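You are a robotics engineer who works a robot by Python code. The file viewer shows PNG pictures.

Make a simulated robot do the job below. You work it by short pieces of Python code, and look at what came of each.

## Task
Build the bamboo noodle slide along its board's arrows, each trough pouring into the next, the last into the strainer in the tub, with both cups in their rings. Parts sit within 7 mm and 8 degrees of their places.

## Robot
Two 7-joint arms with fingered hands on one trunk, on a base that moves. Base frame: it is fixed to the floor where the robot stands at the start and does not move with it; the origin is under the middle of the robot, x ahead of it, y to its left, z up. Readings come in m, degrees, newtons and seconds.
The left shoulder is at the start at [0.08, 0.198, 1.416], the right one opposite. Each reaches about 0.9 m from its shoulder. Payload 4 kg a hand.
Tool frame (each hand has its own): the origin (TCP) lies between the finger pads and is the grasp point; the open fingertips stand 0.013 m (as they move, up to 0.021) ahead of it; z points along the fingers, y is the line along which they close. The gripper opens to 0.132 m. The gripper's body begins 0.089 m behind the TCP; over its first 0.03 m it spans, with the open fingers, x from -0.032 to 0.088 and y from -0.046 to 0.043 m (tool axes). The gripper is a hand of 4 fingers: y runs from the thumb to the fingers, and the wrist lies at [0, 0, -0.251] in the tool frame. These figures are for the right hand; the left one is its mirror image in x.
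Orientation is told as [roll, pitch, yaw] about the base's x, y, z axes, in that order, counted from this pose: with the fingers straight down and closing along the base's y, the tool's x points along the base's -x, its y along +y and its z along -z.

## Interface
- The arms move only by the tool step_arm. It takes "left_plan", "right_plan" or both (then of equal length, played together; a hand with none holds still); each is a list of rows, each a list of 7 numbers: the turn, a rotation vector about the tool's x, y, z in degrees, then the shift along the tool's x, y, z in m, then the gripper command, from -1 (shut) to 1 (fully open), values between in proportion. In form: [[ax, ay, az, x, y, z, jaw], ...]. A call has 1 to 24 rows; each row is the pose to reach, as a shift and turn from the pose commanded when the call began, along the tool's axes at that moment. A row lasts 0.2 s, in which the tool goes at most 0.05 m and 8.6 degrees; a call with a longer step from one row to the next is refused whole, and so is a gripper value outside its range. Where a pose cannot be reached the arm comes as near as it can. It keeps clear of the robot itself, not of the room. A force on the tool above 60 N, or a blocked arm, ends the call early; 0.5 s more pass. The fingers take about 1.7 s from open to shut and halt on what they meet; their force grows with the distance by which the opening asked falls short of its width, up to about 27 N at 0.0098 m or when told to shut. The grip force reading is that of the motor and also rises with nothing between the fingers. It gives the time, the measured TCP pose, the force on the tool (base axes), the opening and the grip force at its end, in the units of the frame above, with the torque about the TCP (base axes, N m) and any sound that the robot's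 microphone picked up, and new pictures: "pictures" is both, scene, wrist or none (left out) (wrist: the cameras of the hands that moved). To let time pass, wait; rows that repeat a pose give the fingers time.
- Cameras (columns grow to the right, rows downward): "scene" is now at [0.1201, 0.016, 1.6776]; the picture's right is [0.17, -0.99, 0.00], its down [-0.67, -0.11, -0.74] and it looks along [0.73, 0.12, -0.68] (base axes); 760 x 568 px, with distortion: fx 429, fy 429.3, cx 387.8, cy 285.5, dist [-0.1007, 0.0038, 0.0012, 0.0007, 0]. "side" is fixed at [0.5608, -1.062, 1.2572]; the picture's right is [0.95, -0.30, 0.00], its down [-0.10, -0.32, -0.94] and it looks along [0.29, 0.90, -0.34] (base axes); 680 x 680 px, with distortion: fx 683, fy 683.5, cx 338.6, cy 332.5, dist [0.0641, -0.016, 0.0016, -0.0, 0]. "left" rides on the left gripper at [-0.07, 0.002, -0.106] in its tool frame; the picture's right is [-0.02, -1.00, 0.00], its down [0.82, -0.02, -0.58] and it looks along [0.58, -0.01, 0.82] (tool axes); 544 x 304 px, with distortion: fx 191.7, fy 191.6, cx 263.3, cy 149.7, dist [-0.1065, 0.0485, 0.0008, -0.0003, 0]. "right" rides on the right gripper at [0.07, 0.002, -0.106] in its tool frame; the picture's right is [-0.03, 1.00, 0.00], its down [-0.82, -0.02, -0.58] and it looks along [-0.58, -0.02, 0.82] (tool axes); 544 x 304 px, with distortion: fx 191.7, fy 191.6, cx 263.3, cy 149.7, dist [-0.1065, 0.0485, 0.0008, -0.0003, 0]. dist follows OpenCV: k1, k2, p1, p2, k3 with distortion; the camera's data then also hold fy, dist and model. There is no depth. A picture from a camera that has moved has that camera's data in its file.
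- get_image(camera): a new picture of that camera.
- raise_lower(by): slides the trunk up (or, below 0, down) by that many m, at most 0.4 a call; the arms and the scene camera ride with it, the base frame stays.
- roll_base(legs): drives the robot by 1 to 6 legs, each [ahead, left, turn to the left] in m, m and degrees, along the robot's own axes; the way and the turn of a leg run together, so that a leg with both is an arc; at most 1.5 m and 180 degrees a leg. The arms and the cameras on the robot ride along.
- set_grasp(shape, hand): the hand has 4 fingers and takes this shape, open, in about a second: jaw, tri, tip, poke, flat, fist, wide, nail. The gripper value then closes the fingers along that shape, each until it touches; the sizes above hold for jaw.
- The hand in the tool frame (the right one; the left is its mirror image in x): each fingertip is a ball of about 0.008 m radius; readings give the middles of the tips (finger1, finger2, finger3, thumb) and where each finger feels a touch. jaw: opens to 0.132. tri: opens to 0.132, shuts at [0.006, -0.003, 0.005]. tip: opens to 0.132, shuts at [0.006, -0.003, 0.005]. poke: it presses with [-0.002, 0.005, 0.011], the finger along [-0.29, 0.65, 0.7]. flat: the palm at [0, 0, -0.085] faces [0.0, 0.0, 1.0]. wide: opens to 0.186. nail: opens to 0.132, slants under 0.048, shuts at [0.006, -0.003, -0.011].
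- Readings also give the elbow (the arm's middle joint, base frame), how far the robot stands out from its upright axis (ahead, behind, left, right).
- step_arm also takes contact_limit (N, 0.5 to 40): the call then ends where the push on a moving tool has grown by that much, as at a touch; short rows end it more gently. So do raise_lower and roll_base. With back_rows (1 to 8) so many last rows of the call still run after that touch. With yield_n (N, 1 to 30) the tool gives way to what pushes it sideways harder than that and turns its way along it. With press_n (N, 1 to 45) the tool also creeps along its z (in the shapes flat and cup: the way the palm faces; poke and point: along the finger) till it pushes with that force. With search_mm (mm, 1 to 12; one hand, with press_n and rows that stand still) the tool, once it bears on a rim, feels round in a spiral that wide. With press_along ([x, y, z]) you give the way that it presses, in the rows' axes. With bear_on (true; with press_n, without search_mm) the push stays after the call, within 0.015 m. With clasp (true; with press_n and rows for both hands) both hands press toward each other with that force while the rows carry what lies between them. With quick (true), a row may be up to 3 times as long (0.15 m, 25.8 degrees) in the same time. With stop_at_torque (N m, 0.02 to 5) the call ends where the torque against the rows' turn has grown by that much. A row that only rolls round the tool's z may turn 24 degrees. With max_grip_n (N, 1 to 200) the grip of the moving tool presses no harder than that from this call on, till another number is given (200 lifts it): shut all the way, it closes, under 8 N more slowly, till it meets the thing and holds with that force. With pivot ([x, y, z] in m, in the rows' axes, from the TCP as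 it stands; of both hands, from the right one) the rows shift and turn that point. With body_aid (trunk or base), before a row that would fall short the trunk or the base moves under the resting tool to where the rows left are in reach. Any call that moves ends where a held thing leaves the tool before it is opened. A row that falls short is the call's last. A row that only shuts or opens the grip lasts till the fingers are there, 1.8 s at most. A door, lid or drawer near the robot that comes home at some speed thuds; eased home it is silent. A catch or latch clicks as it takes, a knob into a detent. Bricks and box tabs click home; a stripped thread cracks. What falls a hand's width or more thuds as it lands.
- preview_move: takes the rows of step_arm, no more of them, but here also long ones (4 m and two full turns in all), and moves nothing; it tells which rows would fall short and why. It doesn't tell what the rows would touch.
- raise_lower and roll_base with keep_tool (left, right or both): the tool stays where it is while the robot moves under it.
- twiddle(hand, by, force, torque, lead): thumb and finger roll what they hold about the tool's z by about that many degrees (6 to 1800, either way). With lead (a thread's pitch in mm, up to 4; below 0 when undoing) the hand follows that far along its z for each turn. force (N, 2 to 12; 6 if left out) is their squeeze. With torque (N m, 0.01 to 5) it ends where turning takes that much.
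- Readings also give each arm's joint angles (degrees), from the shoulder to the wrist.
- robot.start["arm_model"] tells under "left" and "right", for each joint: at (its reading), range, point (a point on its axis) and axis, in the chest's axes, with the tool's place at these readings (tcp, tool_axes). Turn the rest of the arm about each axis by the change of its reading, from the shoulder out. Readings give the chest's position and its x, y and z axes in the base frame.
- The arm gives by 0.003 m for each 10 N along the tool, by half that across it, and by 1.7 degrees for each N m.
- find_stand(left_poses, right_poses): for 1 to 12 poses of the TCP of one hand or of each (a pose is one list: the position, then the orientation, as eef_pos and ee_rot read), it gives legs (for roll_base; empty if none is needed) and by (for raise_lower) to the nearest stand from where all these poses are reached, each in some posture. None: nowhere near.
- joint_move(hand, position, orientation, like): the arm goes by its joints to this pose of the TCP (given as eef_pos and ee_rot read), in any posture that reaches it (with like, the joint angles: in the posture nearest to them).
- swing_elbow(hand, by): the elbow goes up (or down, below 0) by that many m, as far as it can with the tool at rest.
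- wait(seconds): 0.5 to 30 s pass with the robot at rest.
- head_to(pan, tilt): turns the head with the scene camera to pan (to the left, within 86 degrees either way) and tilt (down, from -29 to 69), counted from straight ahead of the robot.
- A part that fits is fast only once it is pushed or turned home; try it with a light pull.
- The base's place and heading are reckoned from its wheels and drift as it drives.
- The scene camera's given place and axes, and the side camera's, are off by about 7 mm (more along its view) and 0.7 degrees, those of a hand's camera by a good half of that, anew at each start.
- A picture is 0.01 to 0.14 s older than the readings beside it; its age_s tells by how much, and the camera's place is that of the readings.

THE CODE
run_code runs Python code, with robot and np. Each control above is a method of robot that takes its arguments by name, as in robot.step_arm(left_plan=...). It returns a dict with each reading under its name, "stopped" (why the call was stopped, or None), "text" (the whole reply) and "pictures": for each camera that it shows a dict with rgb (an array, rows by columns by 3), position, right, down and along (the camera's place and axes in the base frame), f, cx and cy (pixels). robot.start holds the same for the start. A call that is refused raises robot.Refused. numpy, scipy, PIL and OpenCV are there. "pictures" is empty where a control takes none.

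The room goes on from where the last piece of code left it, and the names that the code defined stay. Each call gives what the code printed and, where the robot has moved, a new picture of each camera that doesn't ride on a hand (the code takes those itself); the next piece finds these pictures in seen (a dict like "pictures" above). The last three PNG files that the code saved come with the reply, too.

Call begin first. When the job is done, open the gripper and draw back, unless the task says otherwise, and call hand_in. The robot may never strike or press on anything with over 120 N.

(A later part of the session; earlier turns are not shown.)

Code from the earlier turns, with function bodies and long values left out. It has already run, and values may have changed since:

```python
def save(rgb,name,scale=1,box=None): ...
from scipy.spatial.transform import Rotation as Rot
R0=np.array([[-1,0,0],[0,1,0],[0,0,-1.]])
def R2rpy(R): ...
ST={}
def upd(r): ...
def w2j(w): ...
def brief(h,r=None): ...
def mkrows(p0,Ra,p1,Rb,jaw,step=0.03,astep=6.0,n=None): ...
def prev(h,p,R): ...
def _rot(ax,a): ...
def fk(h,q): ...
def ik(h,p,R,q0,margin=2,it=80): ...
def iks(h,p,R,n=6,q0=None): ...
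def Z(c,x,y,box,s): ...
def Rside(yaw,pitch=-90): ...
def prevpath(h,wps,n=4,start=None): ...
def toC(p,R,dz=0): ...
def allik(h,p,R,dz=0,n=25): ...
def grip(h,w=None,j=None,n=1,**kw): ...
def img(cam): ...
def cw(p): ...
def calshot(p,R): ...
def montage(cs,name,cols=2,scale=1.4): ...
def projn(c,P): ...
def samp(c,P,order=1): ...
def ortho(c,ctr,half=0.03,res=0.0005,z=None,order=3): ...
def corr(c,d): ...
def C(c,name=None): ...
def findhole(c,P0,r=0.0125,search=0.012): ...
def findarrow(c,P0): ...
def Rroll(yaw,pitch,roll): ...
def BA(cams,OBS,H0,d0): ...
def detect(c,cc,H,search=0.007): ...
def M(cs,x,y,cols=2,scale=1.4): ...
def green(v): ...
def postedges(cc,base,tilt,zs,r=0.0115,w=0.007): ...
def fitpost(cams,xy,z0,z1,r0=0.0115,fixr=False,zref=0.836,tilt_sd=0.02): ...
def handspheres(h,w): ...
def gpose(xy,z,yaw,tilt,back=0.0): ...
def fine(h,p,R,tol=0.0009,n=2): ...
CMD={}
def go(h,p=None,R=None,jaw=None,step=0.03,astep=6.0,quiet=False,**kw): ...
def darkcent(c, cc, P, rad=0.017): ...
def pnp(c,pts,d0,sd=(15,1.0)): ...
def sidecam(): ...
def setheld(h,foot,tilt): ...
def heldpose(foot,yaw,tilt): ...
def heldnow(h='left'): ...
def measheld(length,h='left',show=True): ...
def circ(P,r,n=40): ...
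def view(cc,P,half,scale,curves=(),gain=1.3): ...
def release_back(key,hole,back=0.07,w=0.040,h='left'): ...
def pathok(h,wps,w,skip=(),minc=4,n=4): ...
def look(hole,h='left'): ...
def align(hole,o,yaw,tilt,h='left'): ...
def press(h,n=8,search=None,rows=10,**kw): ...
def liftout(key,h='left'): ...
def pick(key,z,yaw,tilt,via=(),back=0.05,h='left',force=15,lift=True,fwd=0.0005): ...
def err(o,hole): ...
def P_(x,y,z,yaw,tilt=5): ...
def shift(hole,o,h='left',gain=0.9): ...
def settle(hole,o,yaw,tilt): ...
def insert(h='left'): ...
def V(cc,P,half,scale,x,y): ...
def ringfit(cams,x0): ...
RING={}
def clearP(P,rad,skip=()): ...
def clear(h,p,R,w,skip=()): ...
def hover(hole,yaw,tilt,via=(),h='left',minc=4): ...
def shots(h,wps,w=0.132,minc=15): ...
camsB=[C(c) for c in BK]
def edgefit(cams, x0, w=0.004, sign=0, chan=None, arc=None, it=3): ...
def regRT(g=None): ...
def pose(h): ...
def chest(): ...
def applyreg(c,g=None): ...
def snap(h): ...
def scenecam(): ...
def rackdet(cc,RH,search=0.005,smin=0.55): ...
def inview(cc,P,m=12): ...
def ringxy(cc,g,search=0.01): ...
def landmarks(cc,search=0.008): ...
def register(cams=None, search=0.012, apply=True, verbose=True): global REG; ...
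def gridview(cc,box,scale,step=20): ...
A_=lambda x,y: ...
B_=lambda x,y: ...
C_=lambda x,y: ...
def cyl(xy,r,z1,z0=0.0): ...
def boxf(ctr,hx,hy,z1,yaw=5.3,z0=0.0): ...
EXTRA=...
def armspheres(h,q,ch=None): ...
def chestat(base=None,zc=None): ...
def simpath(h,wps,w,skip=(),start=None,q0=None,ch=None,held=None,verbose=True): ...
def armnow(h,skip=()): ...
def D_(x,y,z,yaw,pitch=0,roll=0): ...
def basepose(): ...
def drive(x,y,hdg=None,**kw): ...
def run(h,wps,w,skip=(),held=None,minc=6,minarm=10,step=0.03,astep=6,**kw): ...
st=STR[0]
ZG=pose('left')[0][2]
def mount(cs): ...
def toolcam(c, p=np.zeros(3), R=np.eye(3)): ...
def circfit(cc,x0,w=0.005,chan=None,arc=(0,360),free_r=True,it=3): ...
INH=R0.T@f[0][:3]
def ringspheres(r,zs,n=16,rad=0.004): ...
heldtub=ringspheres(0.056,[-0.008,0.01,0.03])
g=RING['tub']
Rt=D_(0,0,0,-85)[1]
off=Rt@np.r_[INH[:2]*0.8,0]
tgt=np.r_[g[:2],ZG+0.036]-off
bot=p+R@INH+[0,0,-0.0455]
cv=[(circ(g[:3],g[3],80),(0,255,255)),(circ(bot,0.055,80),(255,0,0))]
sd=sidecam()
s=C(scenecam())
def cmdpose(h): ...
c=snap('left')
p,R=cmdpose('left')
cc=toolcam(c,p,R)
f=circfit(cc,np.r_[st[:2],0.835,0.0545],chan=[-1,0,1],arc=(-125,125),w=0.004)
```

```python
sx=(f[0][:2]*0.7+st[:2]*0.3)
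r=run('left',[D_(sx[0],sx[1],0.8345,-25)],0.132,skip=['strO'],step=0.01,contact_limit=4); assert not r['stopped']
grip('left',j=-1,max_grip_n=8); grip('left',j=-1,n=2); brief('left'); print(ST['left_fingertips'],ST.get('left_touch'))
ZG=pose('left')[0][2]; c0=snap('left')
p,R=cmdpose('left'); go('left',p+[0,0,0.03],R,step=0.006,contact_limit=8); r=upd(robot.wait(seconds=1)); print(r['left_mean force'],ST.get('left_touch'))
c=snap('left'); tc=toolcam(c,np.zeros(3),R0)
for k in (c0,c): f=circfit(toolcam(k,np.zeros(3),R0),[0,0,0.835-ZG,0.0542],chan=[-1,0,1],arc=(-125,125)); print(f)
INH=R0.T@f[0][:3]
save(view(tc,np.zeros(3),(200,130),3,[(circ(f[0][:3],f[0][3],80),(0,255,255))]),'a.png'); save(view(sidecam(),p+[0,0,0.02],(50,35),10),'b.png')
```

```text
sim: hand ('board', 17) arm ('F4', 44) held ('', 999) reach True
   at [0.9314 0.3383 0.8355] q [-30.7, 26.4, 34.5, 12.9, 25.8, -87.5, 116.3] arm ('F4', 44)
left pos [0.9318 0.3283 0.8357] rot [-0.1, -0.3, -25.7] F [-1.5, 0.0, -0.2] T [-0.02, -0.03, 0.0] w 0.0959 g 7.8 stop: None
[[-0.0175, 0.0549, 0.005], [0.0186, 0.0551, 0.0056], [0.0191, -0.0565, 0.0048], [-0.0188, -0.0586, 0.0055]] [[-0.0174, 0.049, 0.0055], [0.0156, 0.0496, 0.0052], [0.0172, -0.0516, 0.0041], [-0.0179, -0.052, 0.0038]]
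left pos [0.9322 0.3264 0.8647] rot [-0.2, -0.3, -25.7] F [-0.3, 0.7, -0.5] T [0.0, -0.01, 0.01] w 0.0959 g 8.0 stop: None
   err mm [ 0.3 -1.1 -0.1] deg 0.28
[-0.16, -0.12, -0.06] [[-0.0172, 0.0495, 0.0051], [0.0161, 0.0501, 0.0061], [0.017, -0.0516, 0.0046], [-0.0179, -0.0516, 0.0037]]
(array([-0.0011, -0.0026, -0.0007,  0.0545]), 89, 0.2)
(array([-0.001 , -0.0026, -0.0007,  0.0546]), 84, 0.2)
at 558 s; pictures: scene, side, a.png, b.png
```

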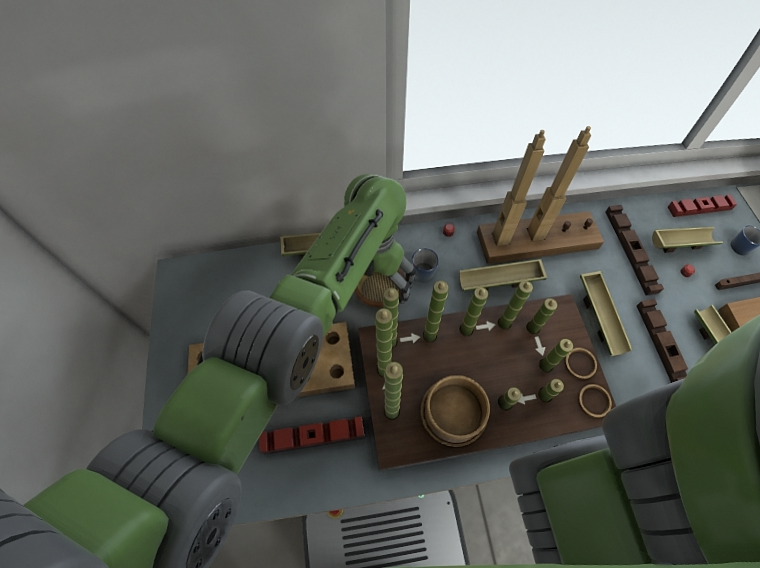

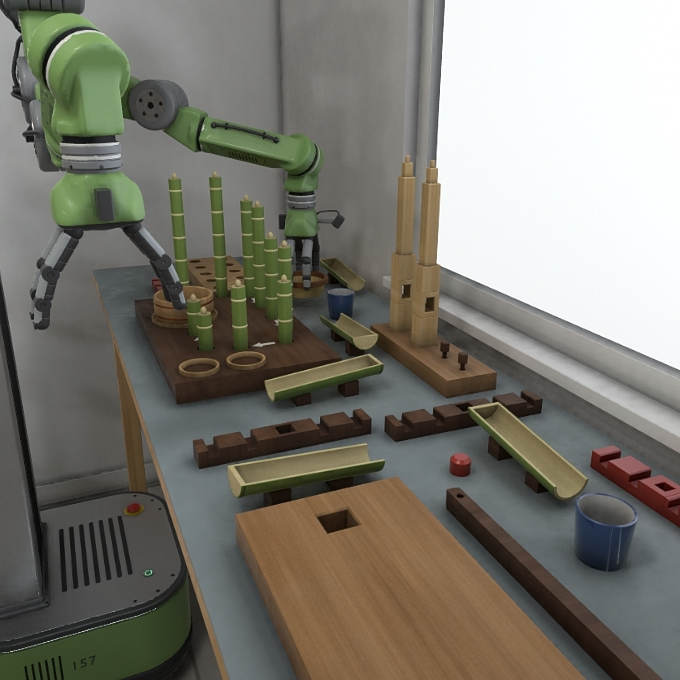

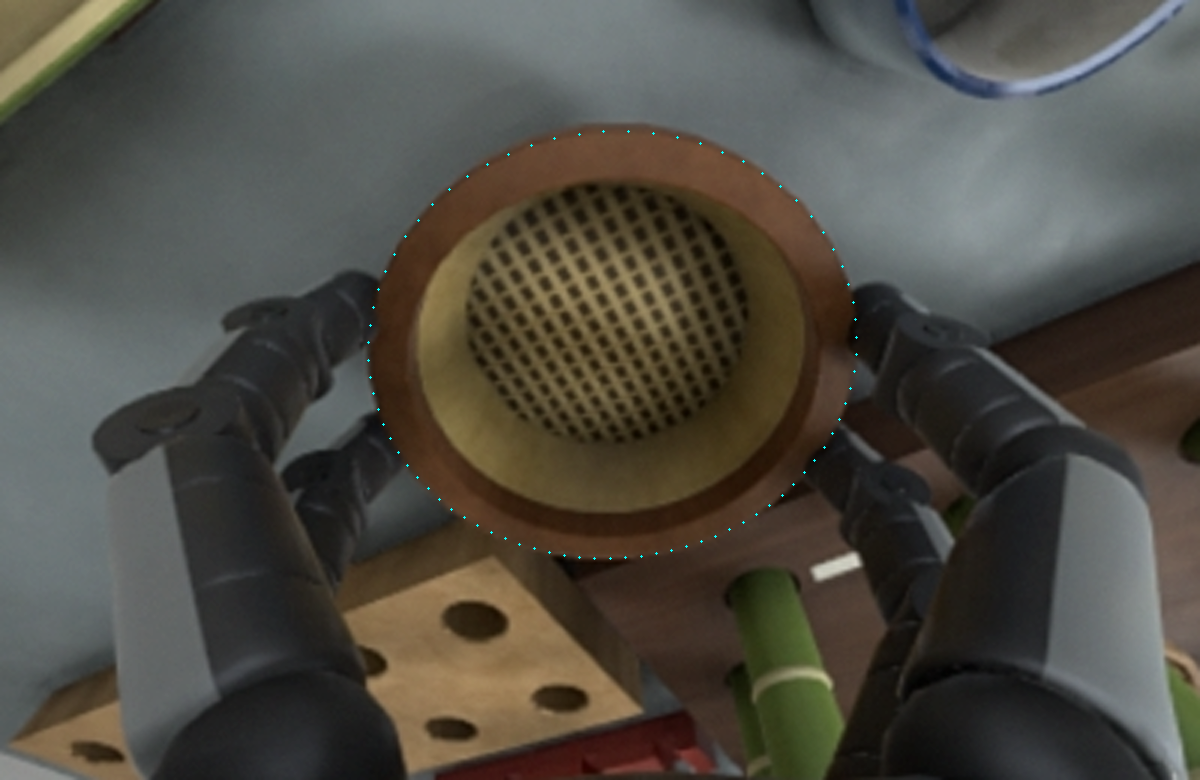

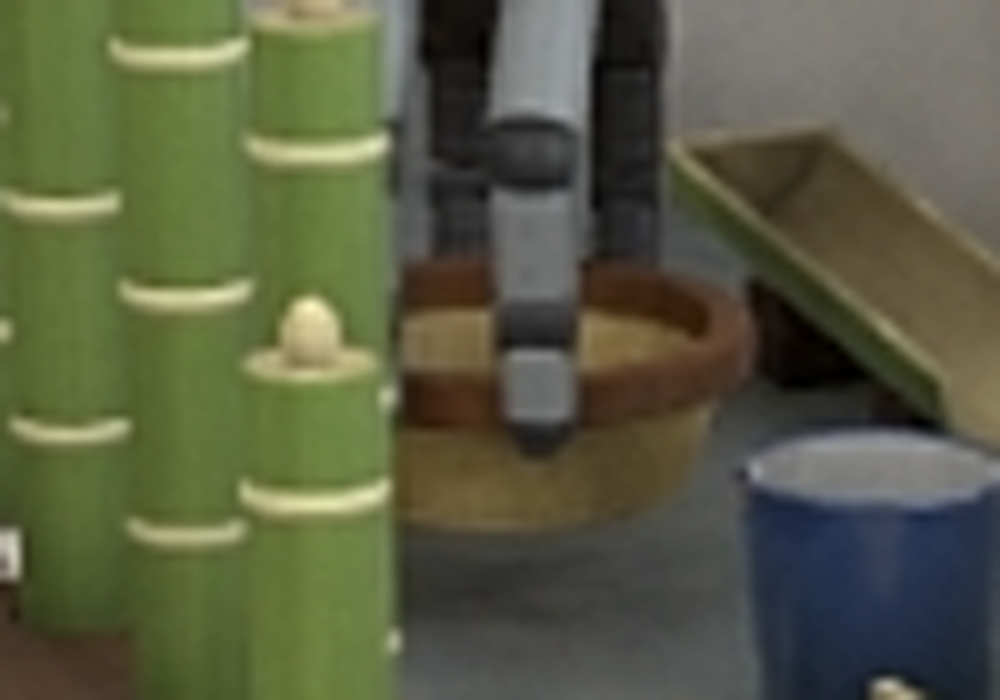

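```python
def brief(h,r=None):
    p,R=pose(h); print(h,'pos',p,'rot',np.round(R2rpy(R),1),'F',ST[h+'_ft_force'],'T',ST[h+'_ft_torque'],'w',ST[h+'_width'],'g',ST[h+'_grip_force'],'stop:',(ST.get('stopped') or '')[:70])
EXTRA.pop('strO'); heldstr=np.vstack([ringspheres(0.055,[0.005]),ringspheres(0.042,[0.031])])
run('left',[D_(0.933,0.338,0.95,-25),D_(0.96,0.45,1.08,-55),D_(0.985,0.52,1.165,-85)],0.1,held=heldstr)
drive(0.15,0.05); upd(robot.head_to(pan=12,tilt=58)); register()
TUBC=np.array([0.6640,0.2170]); off=Rt@np.r_[INH[:2],0]; tgt=np.r_[TUBC,0.8915]-off
run('left',[D_(0.70,0.20,1.10,-85),D_(tgt[0],tgt[1]-0.035,1.0,-85)],0.1,held=heldstr)
c=snap('left'); p,R=cmdpose('left'); cc=toolcam(c,p,R)
save(view(cc,p,(200,150),3,[(circ(np.r_[TUBC,0.8815],0.0557,80),(0,255,255))]),'a.png')
run('left',[D_(tgt[0],tgt[1],0.96,-85),D_(tgt[0],tgt[1],0.925,-85)],0.1,held=heldstr,skip=['tubN'])
c=snap('left'); p,R=cmdpose('left'); cc=toolcam(c,p,R); sd=sidecam()
cv=[(circ(np.r_[TUBC,0.8815],0.0557,80),(0,255,255))]
save(view(cc,p,(200,150),3,cv),'b.png'); save(view(sd,np.r_[TUBC,0.89],(55,35),10,cv),'c.png')
```

```text
sim: hand ('board', 47) arm ('F4', 62) held ('board', 42) reach True
   at [0.9851 0.5205 1.1647] q [-9.9, 27.5, 78.0, 6.0, 58.4, -145.5, 68.3] arm ('wall', 94)
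base [0.1509 0.0533 4.4624] chest z 1.4069 stop: None
register ['a1', 'a2', 'a4', 'c1', 'c2'] shift mm [-2.8  3.8] deg 0.2 rms px 0.24
  sim: hand ('B3', 60) arm ('B5', 162) held ('F1', 59) reach True
   at [0.6669 0.1802 1.0003] q [-14.3, -7.0, 82.0, 25.4, 43.9, -125.0, 58.2] arm ('B5', 164)
  sim: hand ('B5', 46) arm ('B5', 87) held ('F1', 38) reach True
   at [0.6655 0.216  0.926 ] q [-9.9, -6.9, 71.1, 28.3, 37.2, -113.0, 47.0] arm ('B5', 89)
at 570 s; pictures: scene, side, a.png, b.png, c.png
```

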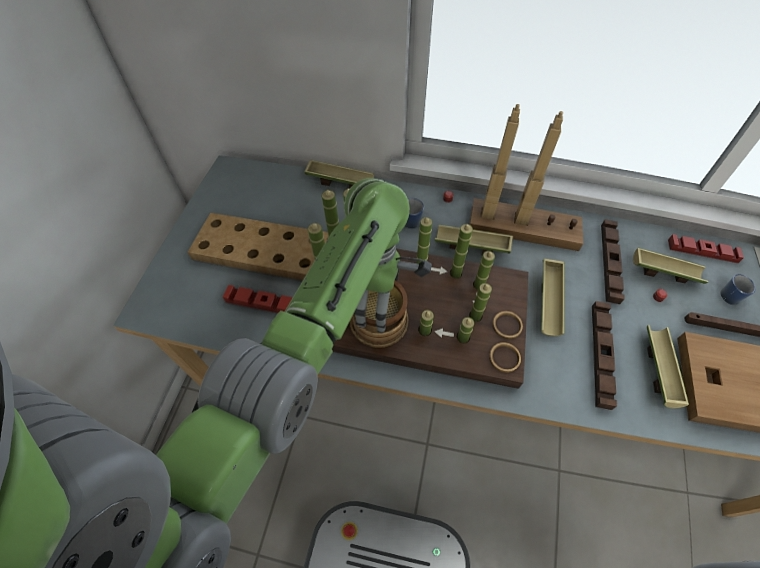

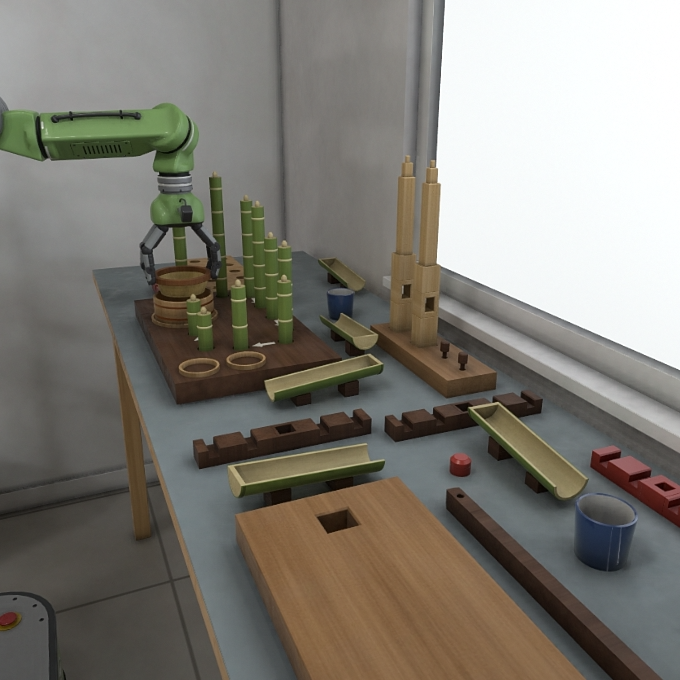

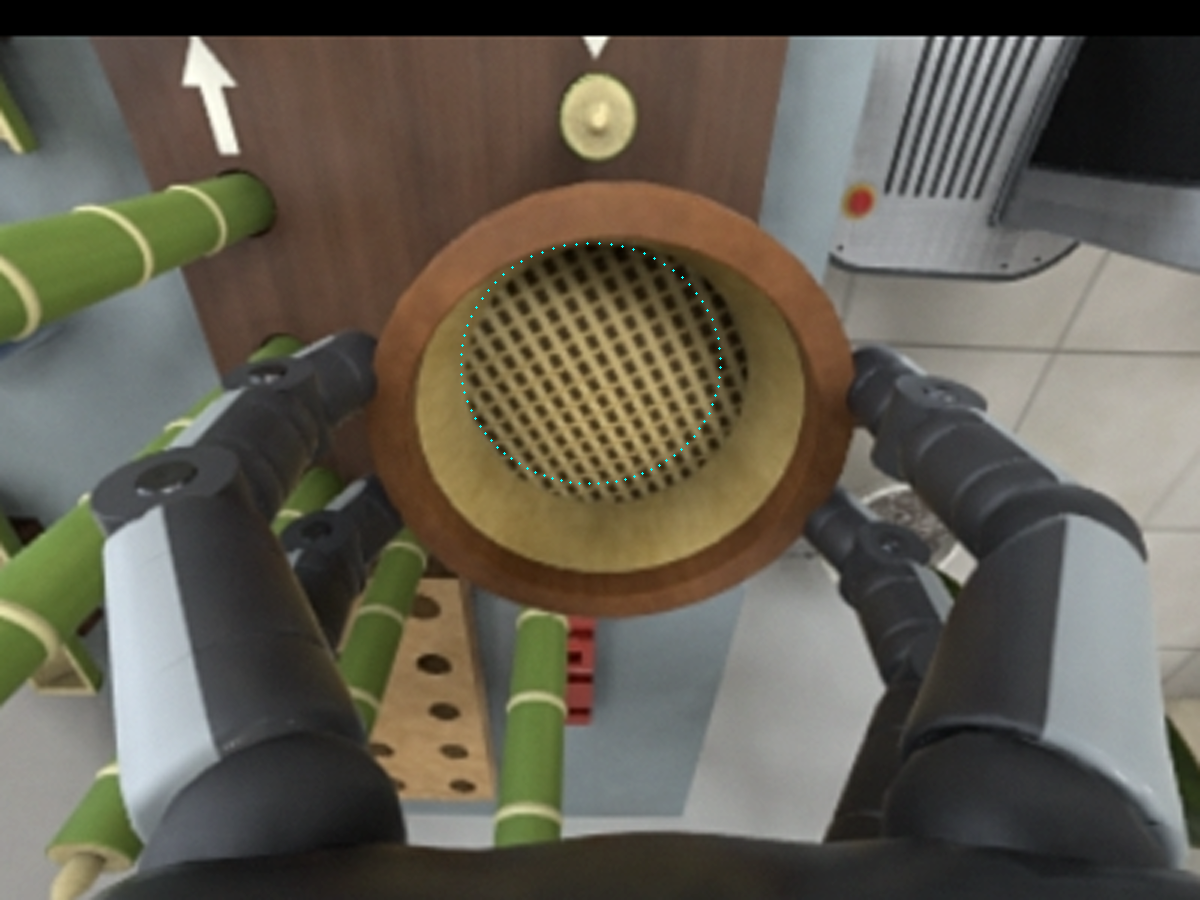

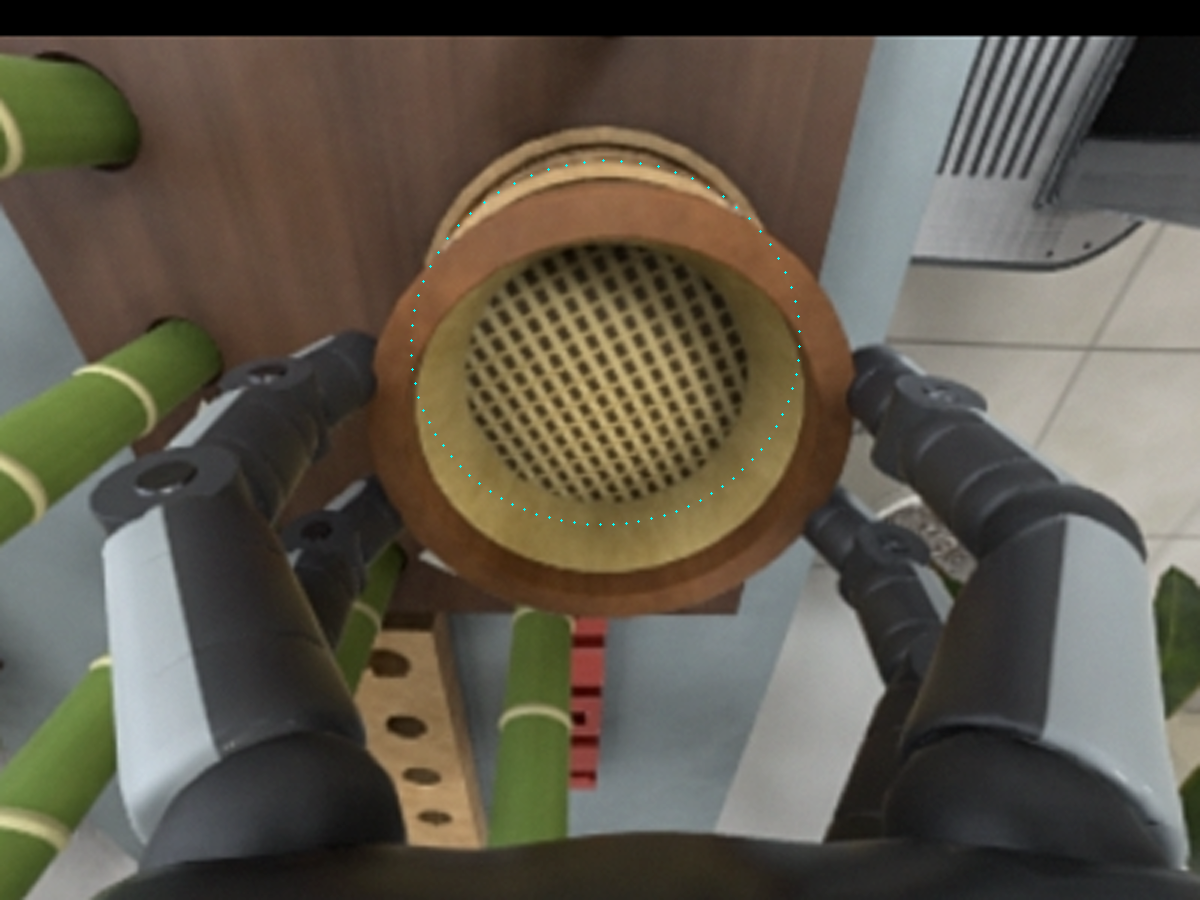

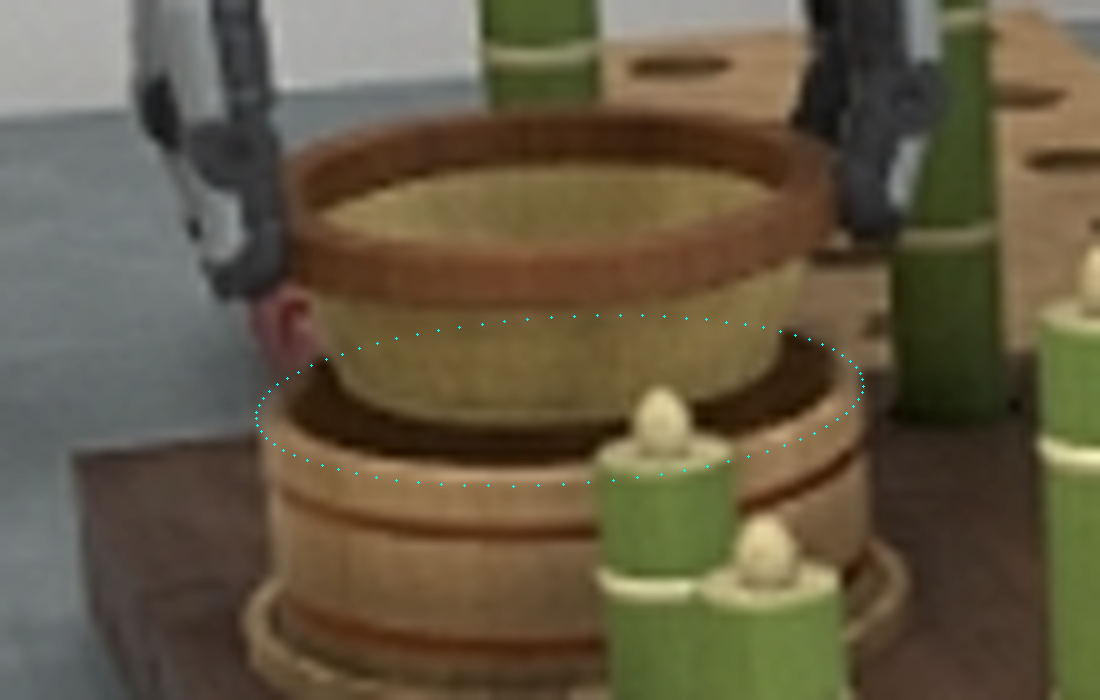

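```python
p,R=cmdpose('left')
go('left',np.r_[p[:2],0.900],R,step=0.005,contact_limit=3,quiet=True)
r=go('left',np.r_[p[:2],0.884],R,step=0.002,contact_limit=3); print(ST.get('left_touch'))
save(view(sidecam(),np.r_[TUBC,0.88],(55,35),10),'a.png')
```

```text
left pos [0.6654 0.2156 0.8936] rot [  0.   0. -85.] F [0.3, 0.7, 0.7] T [-0.05, 0.0, 0.0] w 0.0951 g 8.4 stop: stopped in row 6 (left hand): the force on the tool changed by as much
   err mm [-0.9 -0.5  9.6] deg 0.02
[[-0.0173, 0.0504, 0.0046], [0.0163, 0.0505, 0.0047], [0.0179, -0.0521, 0.0049], [-0.0164, -0.0515, 0.0037]]
at 574 s; pictures: scene, side, a.png
```

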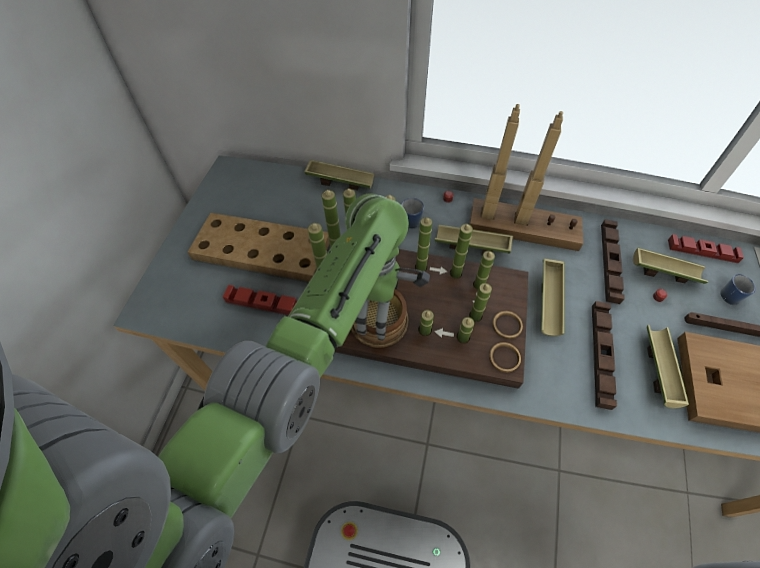

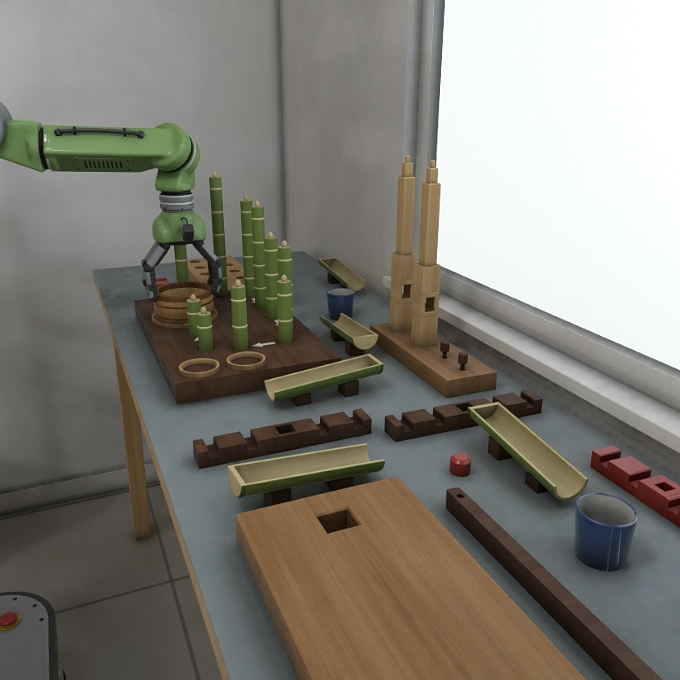

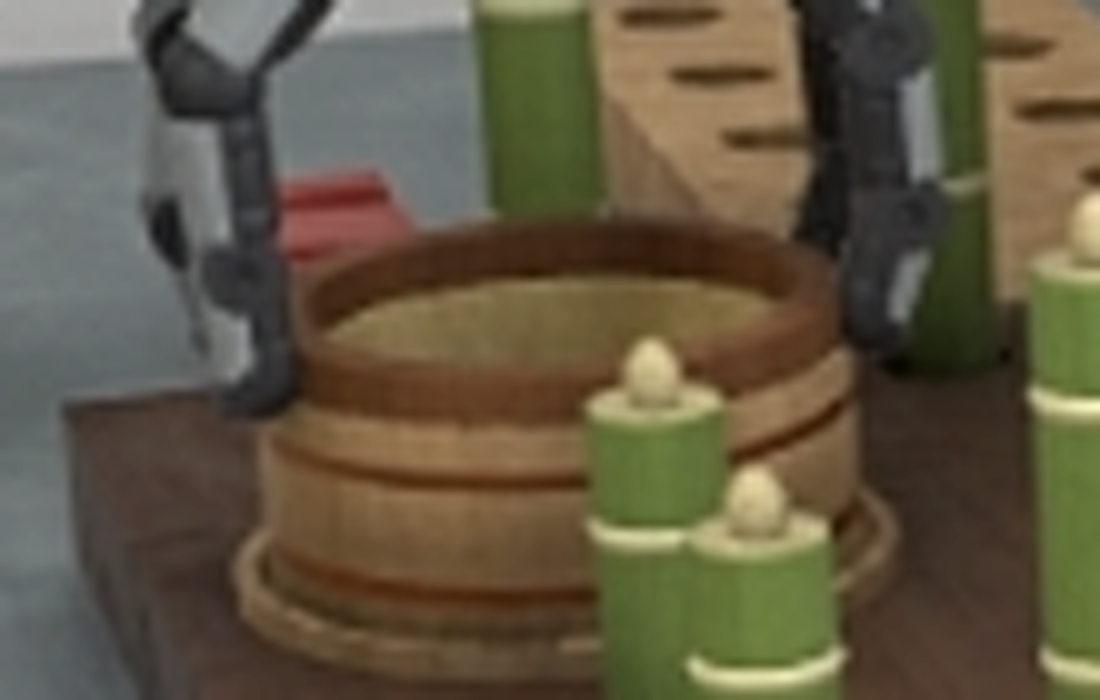

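```python
grip('left',0.125); grip('left',0.125,n=2)
p,R=cmdpose('left'); go('left',p+[0,0,0.06],R,step=0.01,contact_limit=4,quiet=True)
c=snap('left'); p,R=cmdpose('left'); cc=toolcam(c,p,R); f=circfit(cc,np.r_[TUBC,0.892,0.0545],arc=(-110,110),w=0.003); print(f,g)
save(view(cc,np.r_[TUBC,0.89],(120,100),4,[(circ(f[0][:3],f[0][3],80),(0,255,255))]),'a.png')
EXTRA['tubN']=cyl(g,0.056,0.894)
run('left',[D_(0.667,0.20,1.0,-85),D_(0.70,0.15,1.13,-85)],0.125); grip('left',0.072)
drive(0.40,-0.03); upd(robot.head_to(pan=25,tilt=62)); register(); brief('left')
ca=np.array([0.987,0.2255])
for yaw in (-85,-40,-10): print(yaw,clear('left',*D_(ca[0],ca[1],0.848,yaw),0.072,['cupA']))
run('left',[D_(0.96,0.20,1.08,-60),D_(ca[0],ca[1],0.97,-40),D_(ca[0],ca[1],0.91,-40)],0.072,skip=['cupA'])
c=snap('left'); p,R=cmdpose('left'); cc=toolcam(c,p,R); f=circfit(cc,np.r_[ca,0.857,0.029],arc=(-120,120),w=0.006,chan=[-1,-1,-1]); print(f)
save(view(cc,np.r_[ca,0.85],(100,80),5,[(circ(f[0][:3],f[0][3],80),(255,0,0))]),'b.png')
s=C(scenecam()); save(np.hstack([view(k,np.r_[ca,0.84],(30,30),10,[(circ(f[0][:3],f[0][3],40),(255,0,0)),(circ(np.r_[f[0][:2],0.8],0.024,40),(255,255,0))]) for k in (s,sidecam())]),'c.png')
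```

```text
(array([0.6643, 0.2161, 0.892 , 0.0548]), 90, 0.21) [0.6647 0.2158 0.8414 0.0592]
  sim: hand ('B3', 51) arm ('B5', 120) held ('', 999) reach True
   at [0.7    0.1499 1.1301] q [-17.2, 13.7, 89.5, 5.8, 53.9, -139.9, 71.2] arm ('B5', 269)
base [ 0.4001 -0.0346  4.4646] chest z 1.4071 stop: None
register ['r0', 'r1', 'r2', 'r3', 'r5', 'r6', 'r7', 'a2', 'a4', 'c1', 'c2'] shift mm [-1.   0.8] deg 0.12 rms px 0.22
left pos [0.9481 0.0633 1.1302] rot [ -0.2   0.  -85.3] F [0.8, 0.7, 1.5] T [0.01, -0.02, 0.0] w 0.0719 g 0.0 stop: 
-85 [('trB', 35), ('table', 35), ('knobA', 52)]
-40 [('trB', 11), ('table', 35), ('board', 72)]
-10 [('trB', 11), ('table', 35), ('knobA', 62)]
  sim: hand ('up1', 4) arm ('B3', 101) held ('', 999) reach True
Traceback (most recent call last):
  File "code68", line 11, in <module>
    run('left',[D_(0.96,0.20,1.08,-60),D_(ca[0],ca[1],0.97,-40),D_(ca[0],ca[1],0.91,-40)],0.072,skip=['cupA'])
    ~~~^^^^^^^^^^^^^^^^^^^^^^^^^^^^^^^^^^^^^^^^^^^^^^^^^^^^^^^^^^^^^^^^^^^^^^^^^^^^^^^^^^^^^^^^^^^^^^^^^^^^^^^
  File "code58", line 4, in run
    if 'every row' not in t or wo[0][1]<minc or wo[1][1]<minarm or wo[2][1]<minc: raise RuntimeError('path refused: '+t)
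                                                                                  ^^^^^^^^^^^^^^^^^^^^^^^^^^^^^^^^^^^^^^
RuntimeError: path refused: every row is in reach
at 587 s; pictures: scene, side, a.png
```

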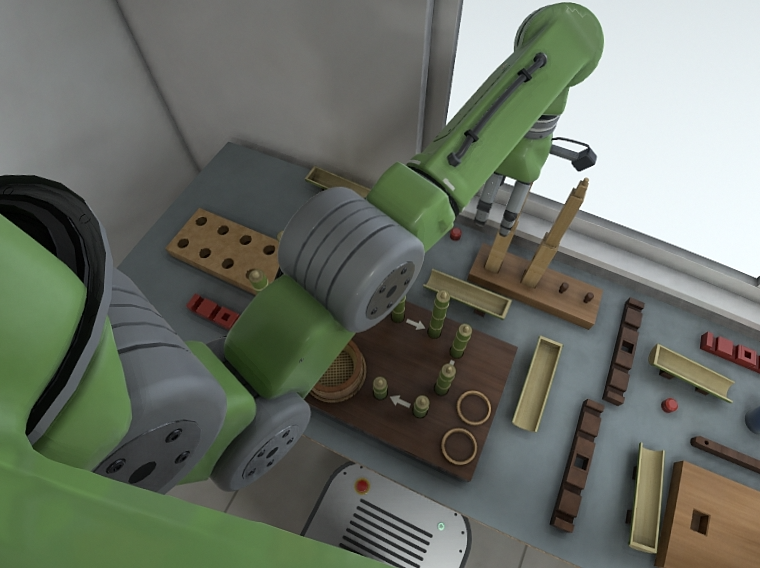

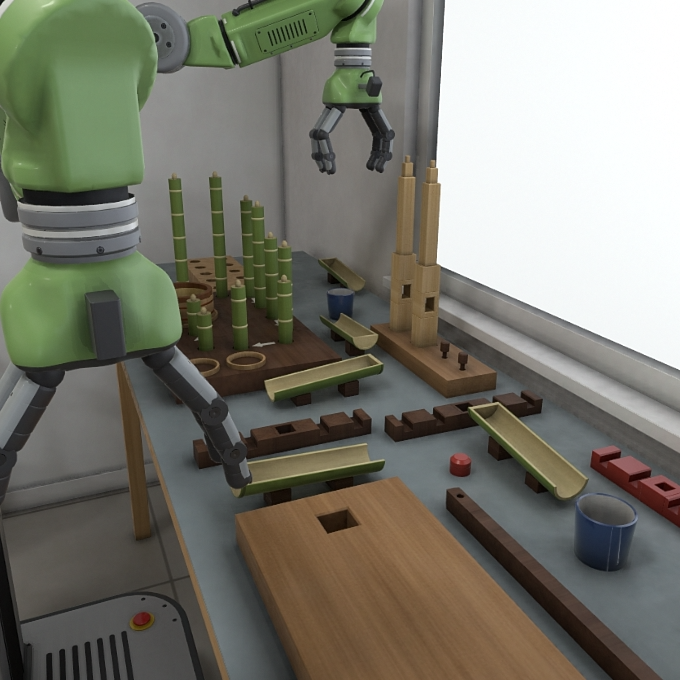

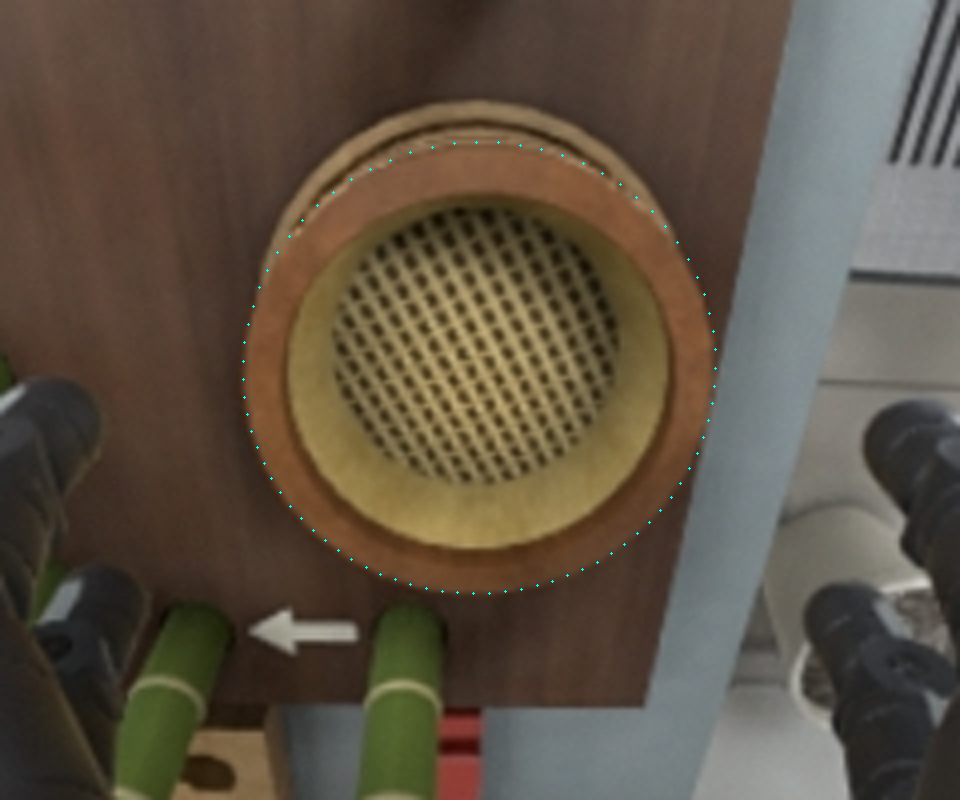

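```python
_drive=drive
def sweep(x,y,held=None,skip=()):
    d=np.r_[np.array([x,y])-basepose()[:2],0]; worst=('',999)
    pts=[]
    for h in ('left','right'):
        p,R=pose(h); S=handspheres(h,ST[h+'_width']); pts.append(np.c_[p+S[:,:3]@R.T,S[:,3]]); pts.append(armspheres(h,ST[h+'_joint angles']))
        if h=='left' and held is not None: pts.append(np.c_[p+held[:,:3]@R.T,held[:,3]])
    S=np.vstack(pts)
    for t in np.linspace(0,1,max(3,int(np.linalg.norm(d)/0.01))):
        cl=clearP(S[:,:3]+d*t,S[:,3],skip)[0]
        if cl[1]<worst[1]: worst=cl
    return worst
def drive(x,y,hdg=None,held=None,minc=25,**kw):
    w=sweep(x,y,held); print('  sweep clearance',w)
    if w[1]<minc: raise RuntimeError('drive refused')
    return _drive(x,y,hdg,**kw)
go('left',[0.925,0.10,1.13],quiet=True,step=0.015,contact_limit=4)
run('left',[D_(0.95,0.21,1.08,-85),D_(ca[0],ca[1],0.97,-85),D_(ca[0],ca[1],0.91,-85)],0.072,skip=['cupA'])
c=snap('left'); p,R=cmdpose('left'); cc=toolcam(c,p,R); f=circfit(cc,np.r_[ca,0.857,0.029],arc=(-120,120),w=0.006,chan=[-1,-1,-1]); print(f)
save(view(cc,np.r_[ca,0.85],(100,80),5,[(circ(f[0][:3],f[0][3],80),(255,0,0))]),'b.png')
save(np.hstack([view(k,np.r_[ca,0.84],(25,25),12,[(circ(f[0][:3],f[0][3],40),(255,0,0)),(circ(np.r_[f[0][:2],0.8],0.024,40),(255,255,0))]) for k in (camsB[4],sidecam())]),'c.png')
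```

```text
sim: hand ('up1', 38) arm ('B3', 90) held ('', 999) reach True
   at [0.9872 0.225  0.9104] q [1.3, 18.6, 46.5, 22.6, 33.6, -105.7, 32.1] arm ('B3', 94)
(array([0.982 , 0.2342, 0.857 , 0.0259]), 90, 0.4)
at 593 s; pictures: scene, side, b.png, c.png
```

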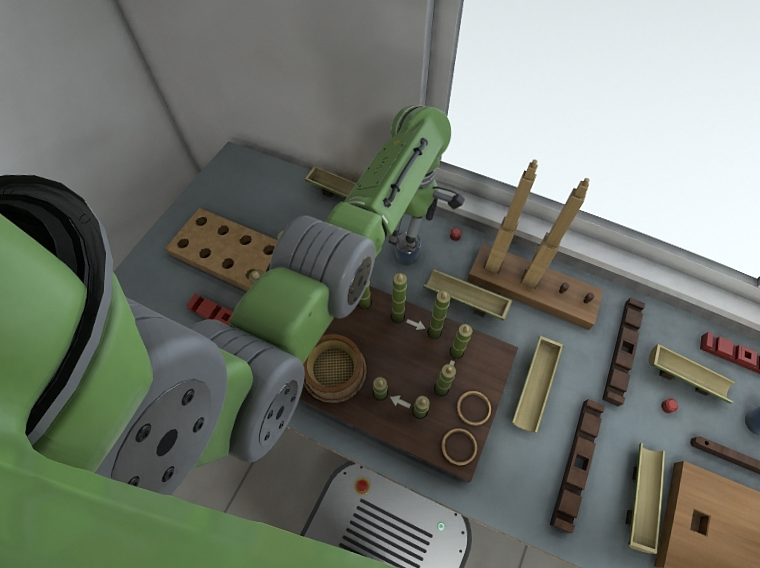

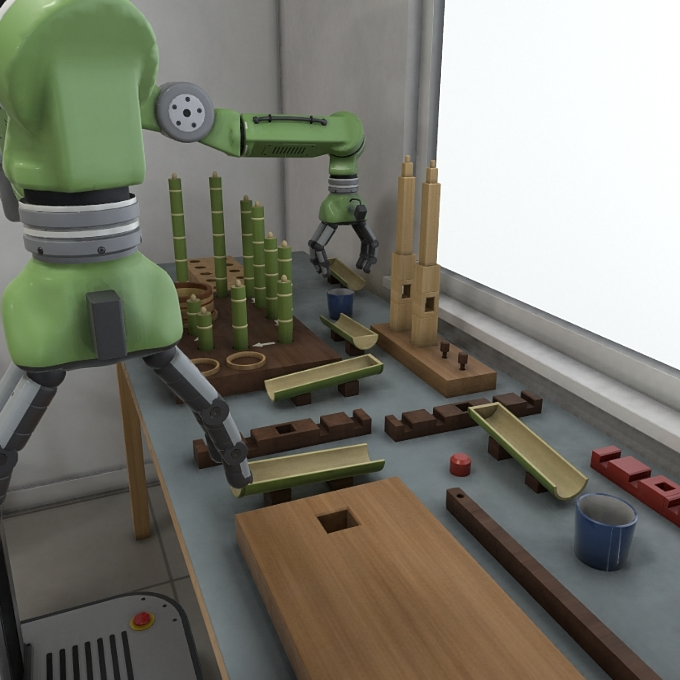

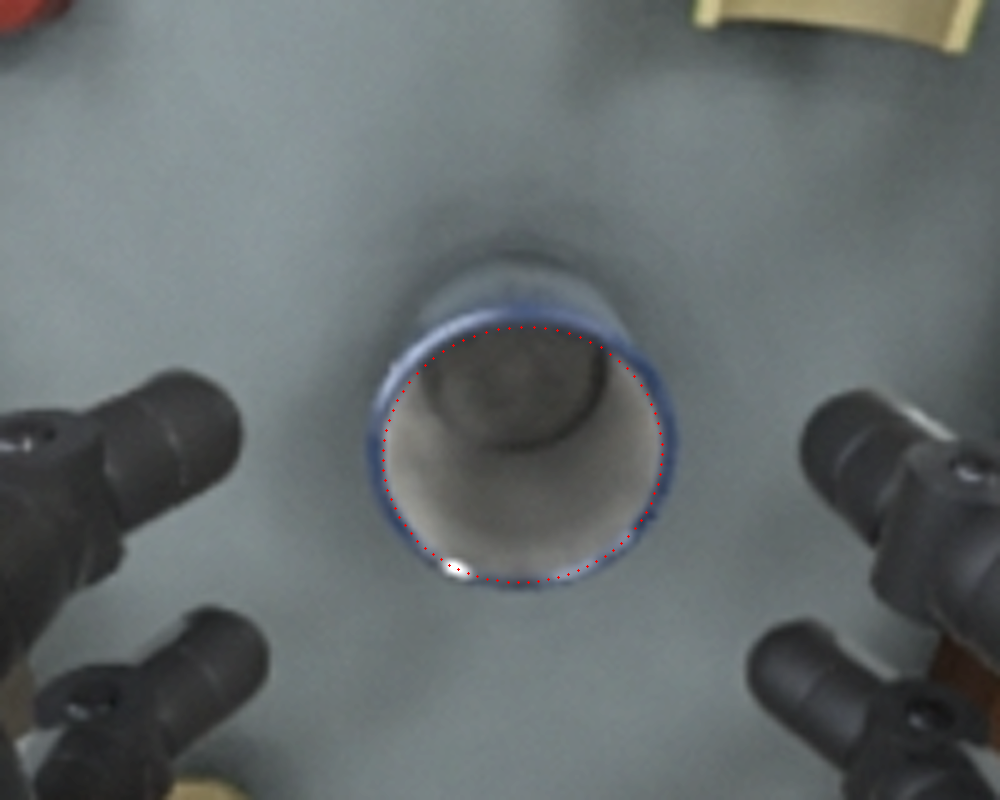

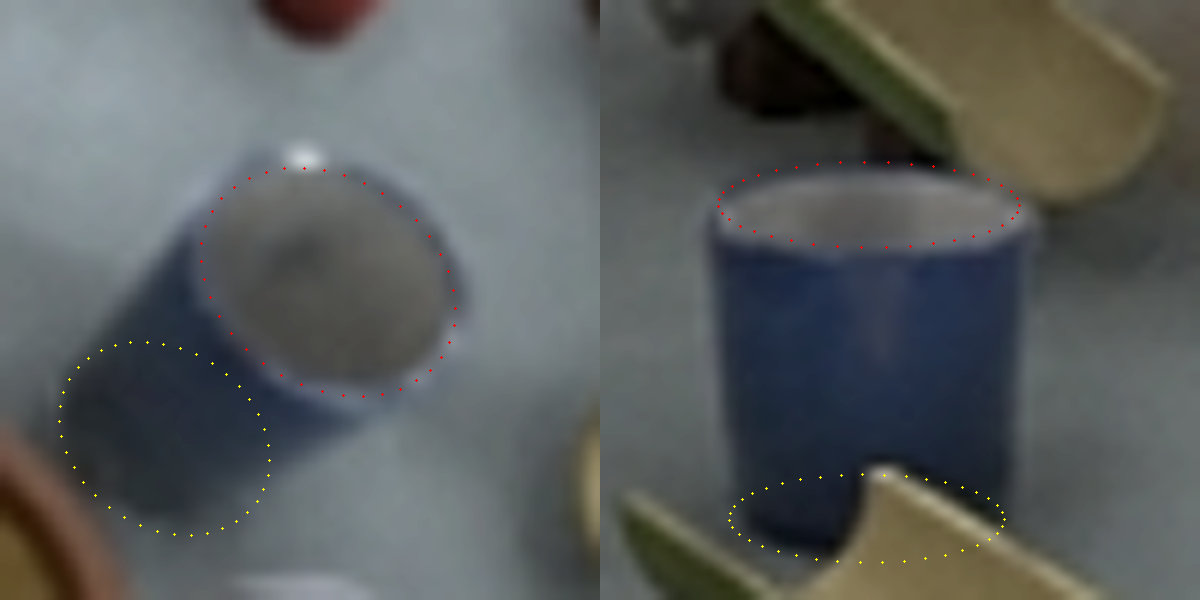

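```python
ca=np.array([0.982,0.2338])
r=run('left',[D_(ca[0],ca[1],0.89,-85),D_(ca[0],ca[1],0.847,-85)],0.072,skip=['cupA'],step=0.01,contact_limit=3); assert not r['stopped']
grip('left',j=-1,max_grip_n=7); grip('left',j=-1,n=2); brief('left'); print(ST['left_fingertips'],ST.get('left_touch'))
ZG=pose('left')[0][2]; c0=snap('left')
p,R=cmdpose('left'); go('left',p+[0,0,0.03],R,step=0.006,contact_limit=8); r=upd(robot.wait(seconds=1)); print(r['left_mean force'],ST.get('left_touch'))
c=snap('left'); tc=toolcam(c,np.zeros(3),R0)
for k in (c0,c): f=circfit(toolcam(k,np.zeros(3),R0),[0,0,0.856-ZG,0.026],chan=[-1,-1,-0.3],arc=(-120,120),w=0.004); print(f)
INH=R0.T@f[0][:3]
save(view(tc,np.zeros(3),(120,100),4,[(circ(f[0][:3],f[0][3],80),(255,0,0))]),'a.png'); save(view(sidecam(),p+[0,0,0.01],(40,35),10),'b.png')
```

```text
sim: hand ('table', 34) arm ('B3', 53) held ('', 999) reach True
   at [0.9827 0.2332 0.8475] q [2.1, 23.9, 33.9, 20.8, 28.3, -93.9, 26.3] arm ('B3', 54)
left pos [0.9827 0.2333 0.8475] rot [  0.2   0.  -84.9] F [-0.2, -0.4, -0.5] T [0.0, -0.01, 0.02] w 0.0405 g 7.0 stop: 
[[-0.0183, 0.0278, 0.0054], [0.018, 0.028, 0.0051], [0.0182, -0.0279, 0.0053], [-0.019, -0.0269, 0.0043]] [[-0.0135, 0.0244, 0.0039], [0.0157, 0.0222, 0.0047], [0.0143, -0.0241, 0.0039], [-0.0158, -0.0218, 0.0044]]
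left pos [0.9828 0.2343 0.8781] rot [  0.2   0.  -84.9] F [0.6, -0.3, -0.2] T [-0.01, 0.02, -0.05] w 0.0405 g 7.1 stop: 
   err mm [0.5 0.7 0.9] deg 0.17
[-0.32, -0.53, -0.88] [[-0.0142, 0.0244, 0.0044], [0.0148, 0.0227, 0.0056], [0.0144, -0.0241, 0.0034], [-0.0155, -0.0222, 0.0033]]
(array([-0.0012, -0.0012,  0.0085,  0.0262]), 90, 0.01)
(array([-0.0011, -0.0012,  0.0085,  0.0262]), 90, 0.03)
at 601 s; pictures: scene, side, a.png, b.png
```

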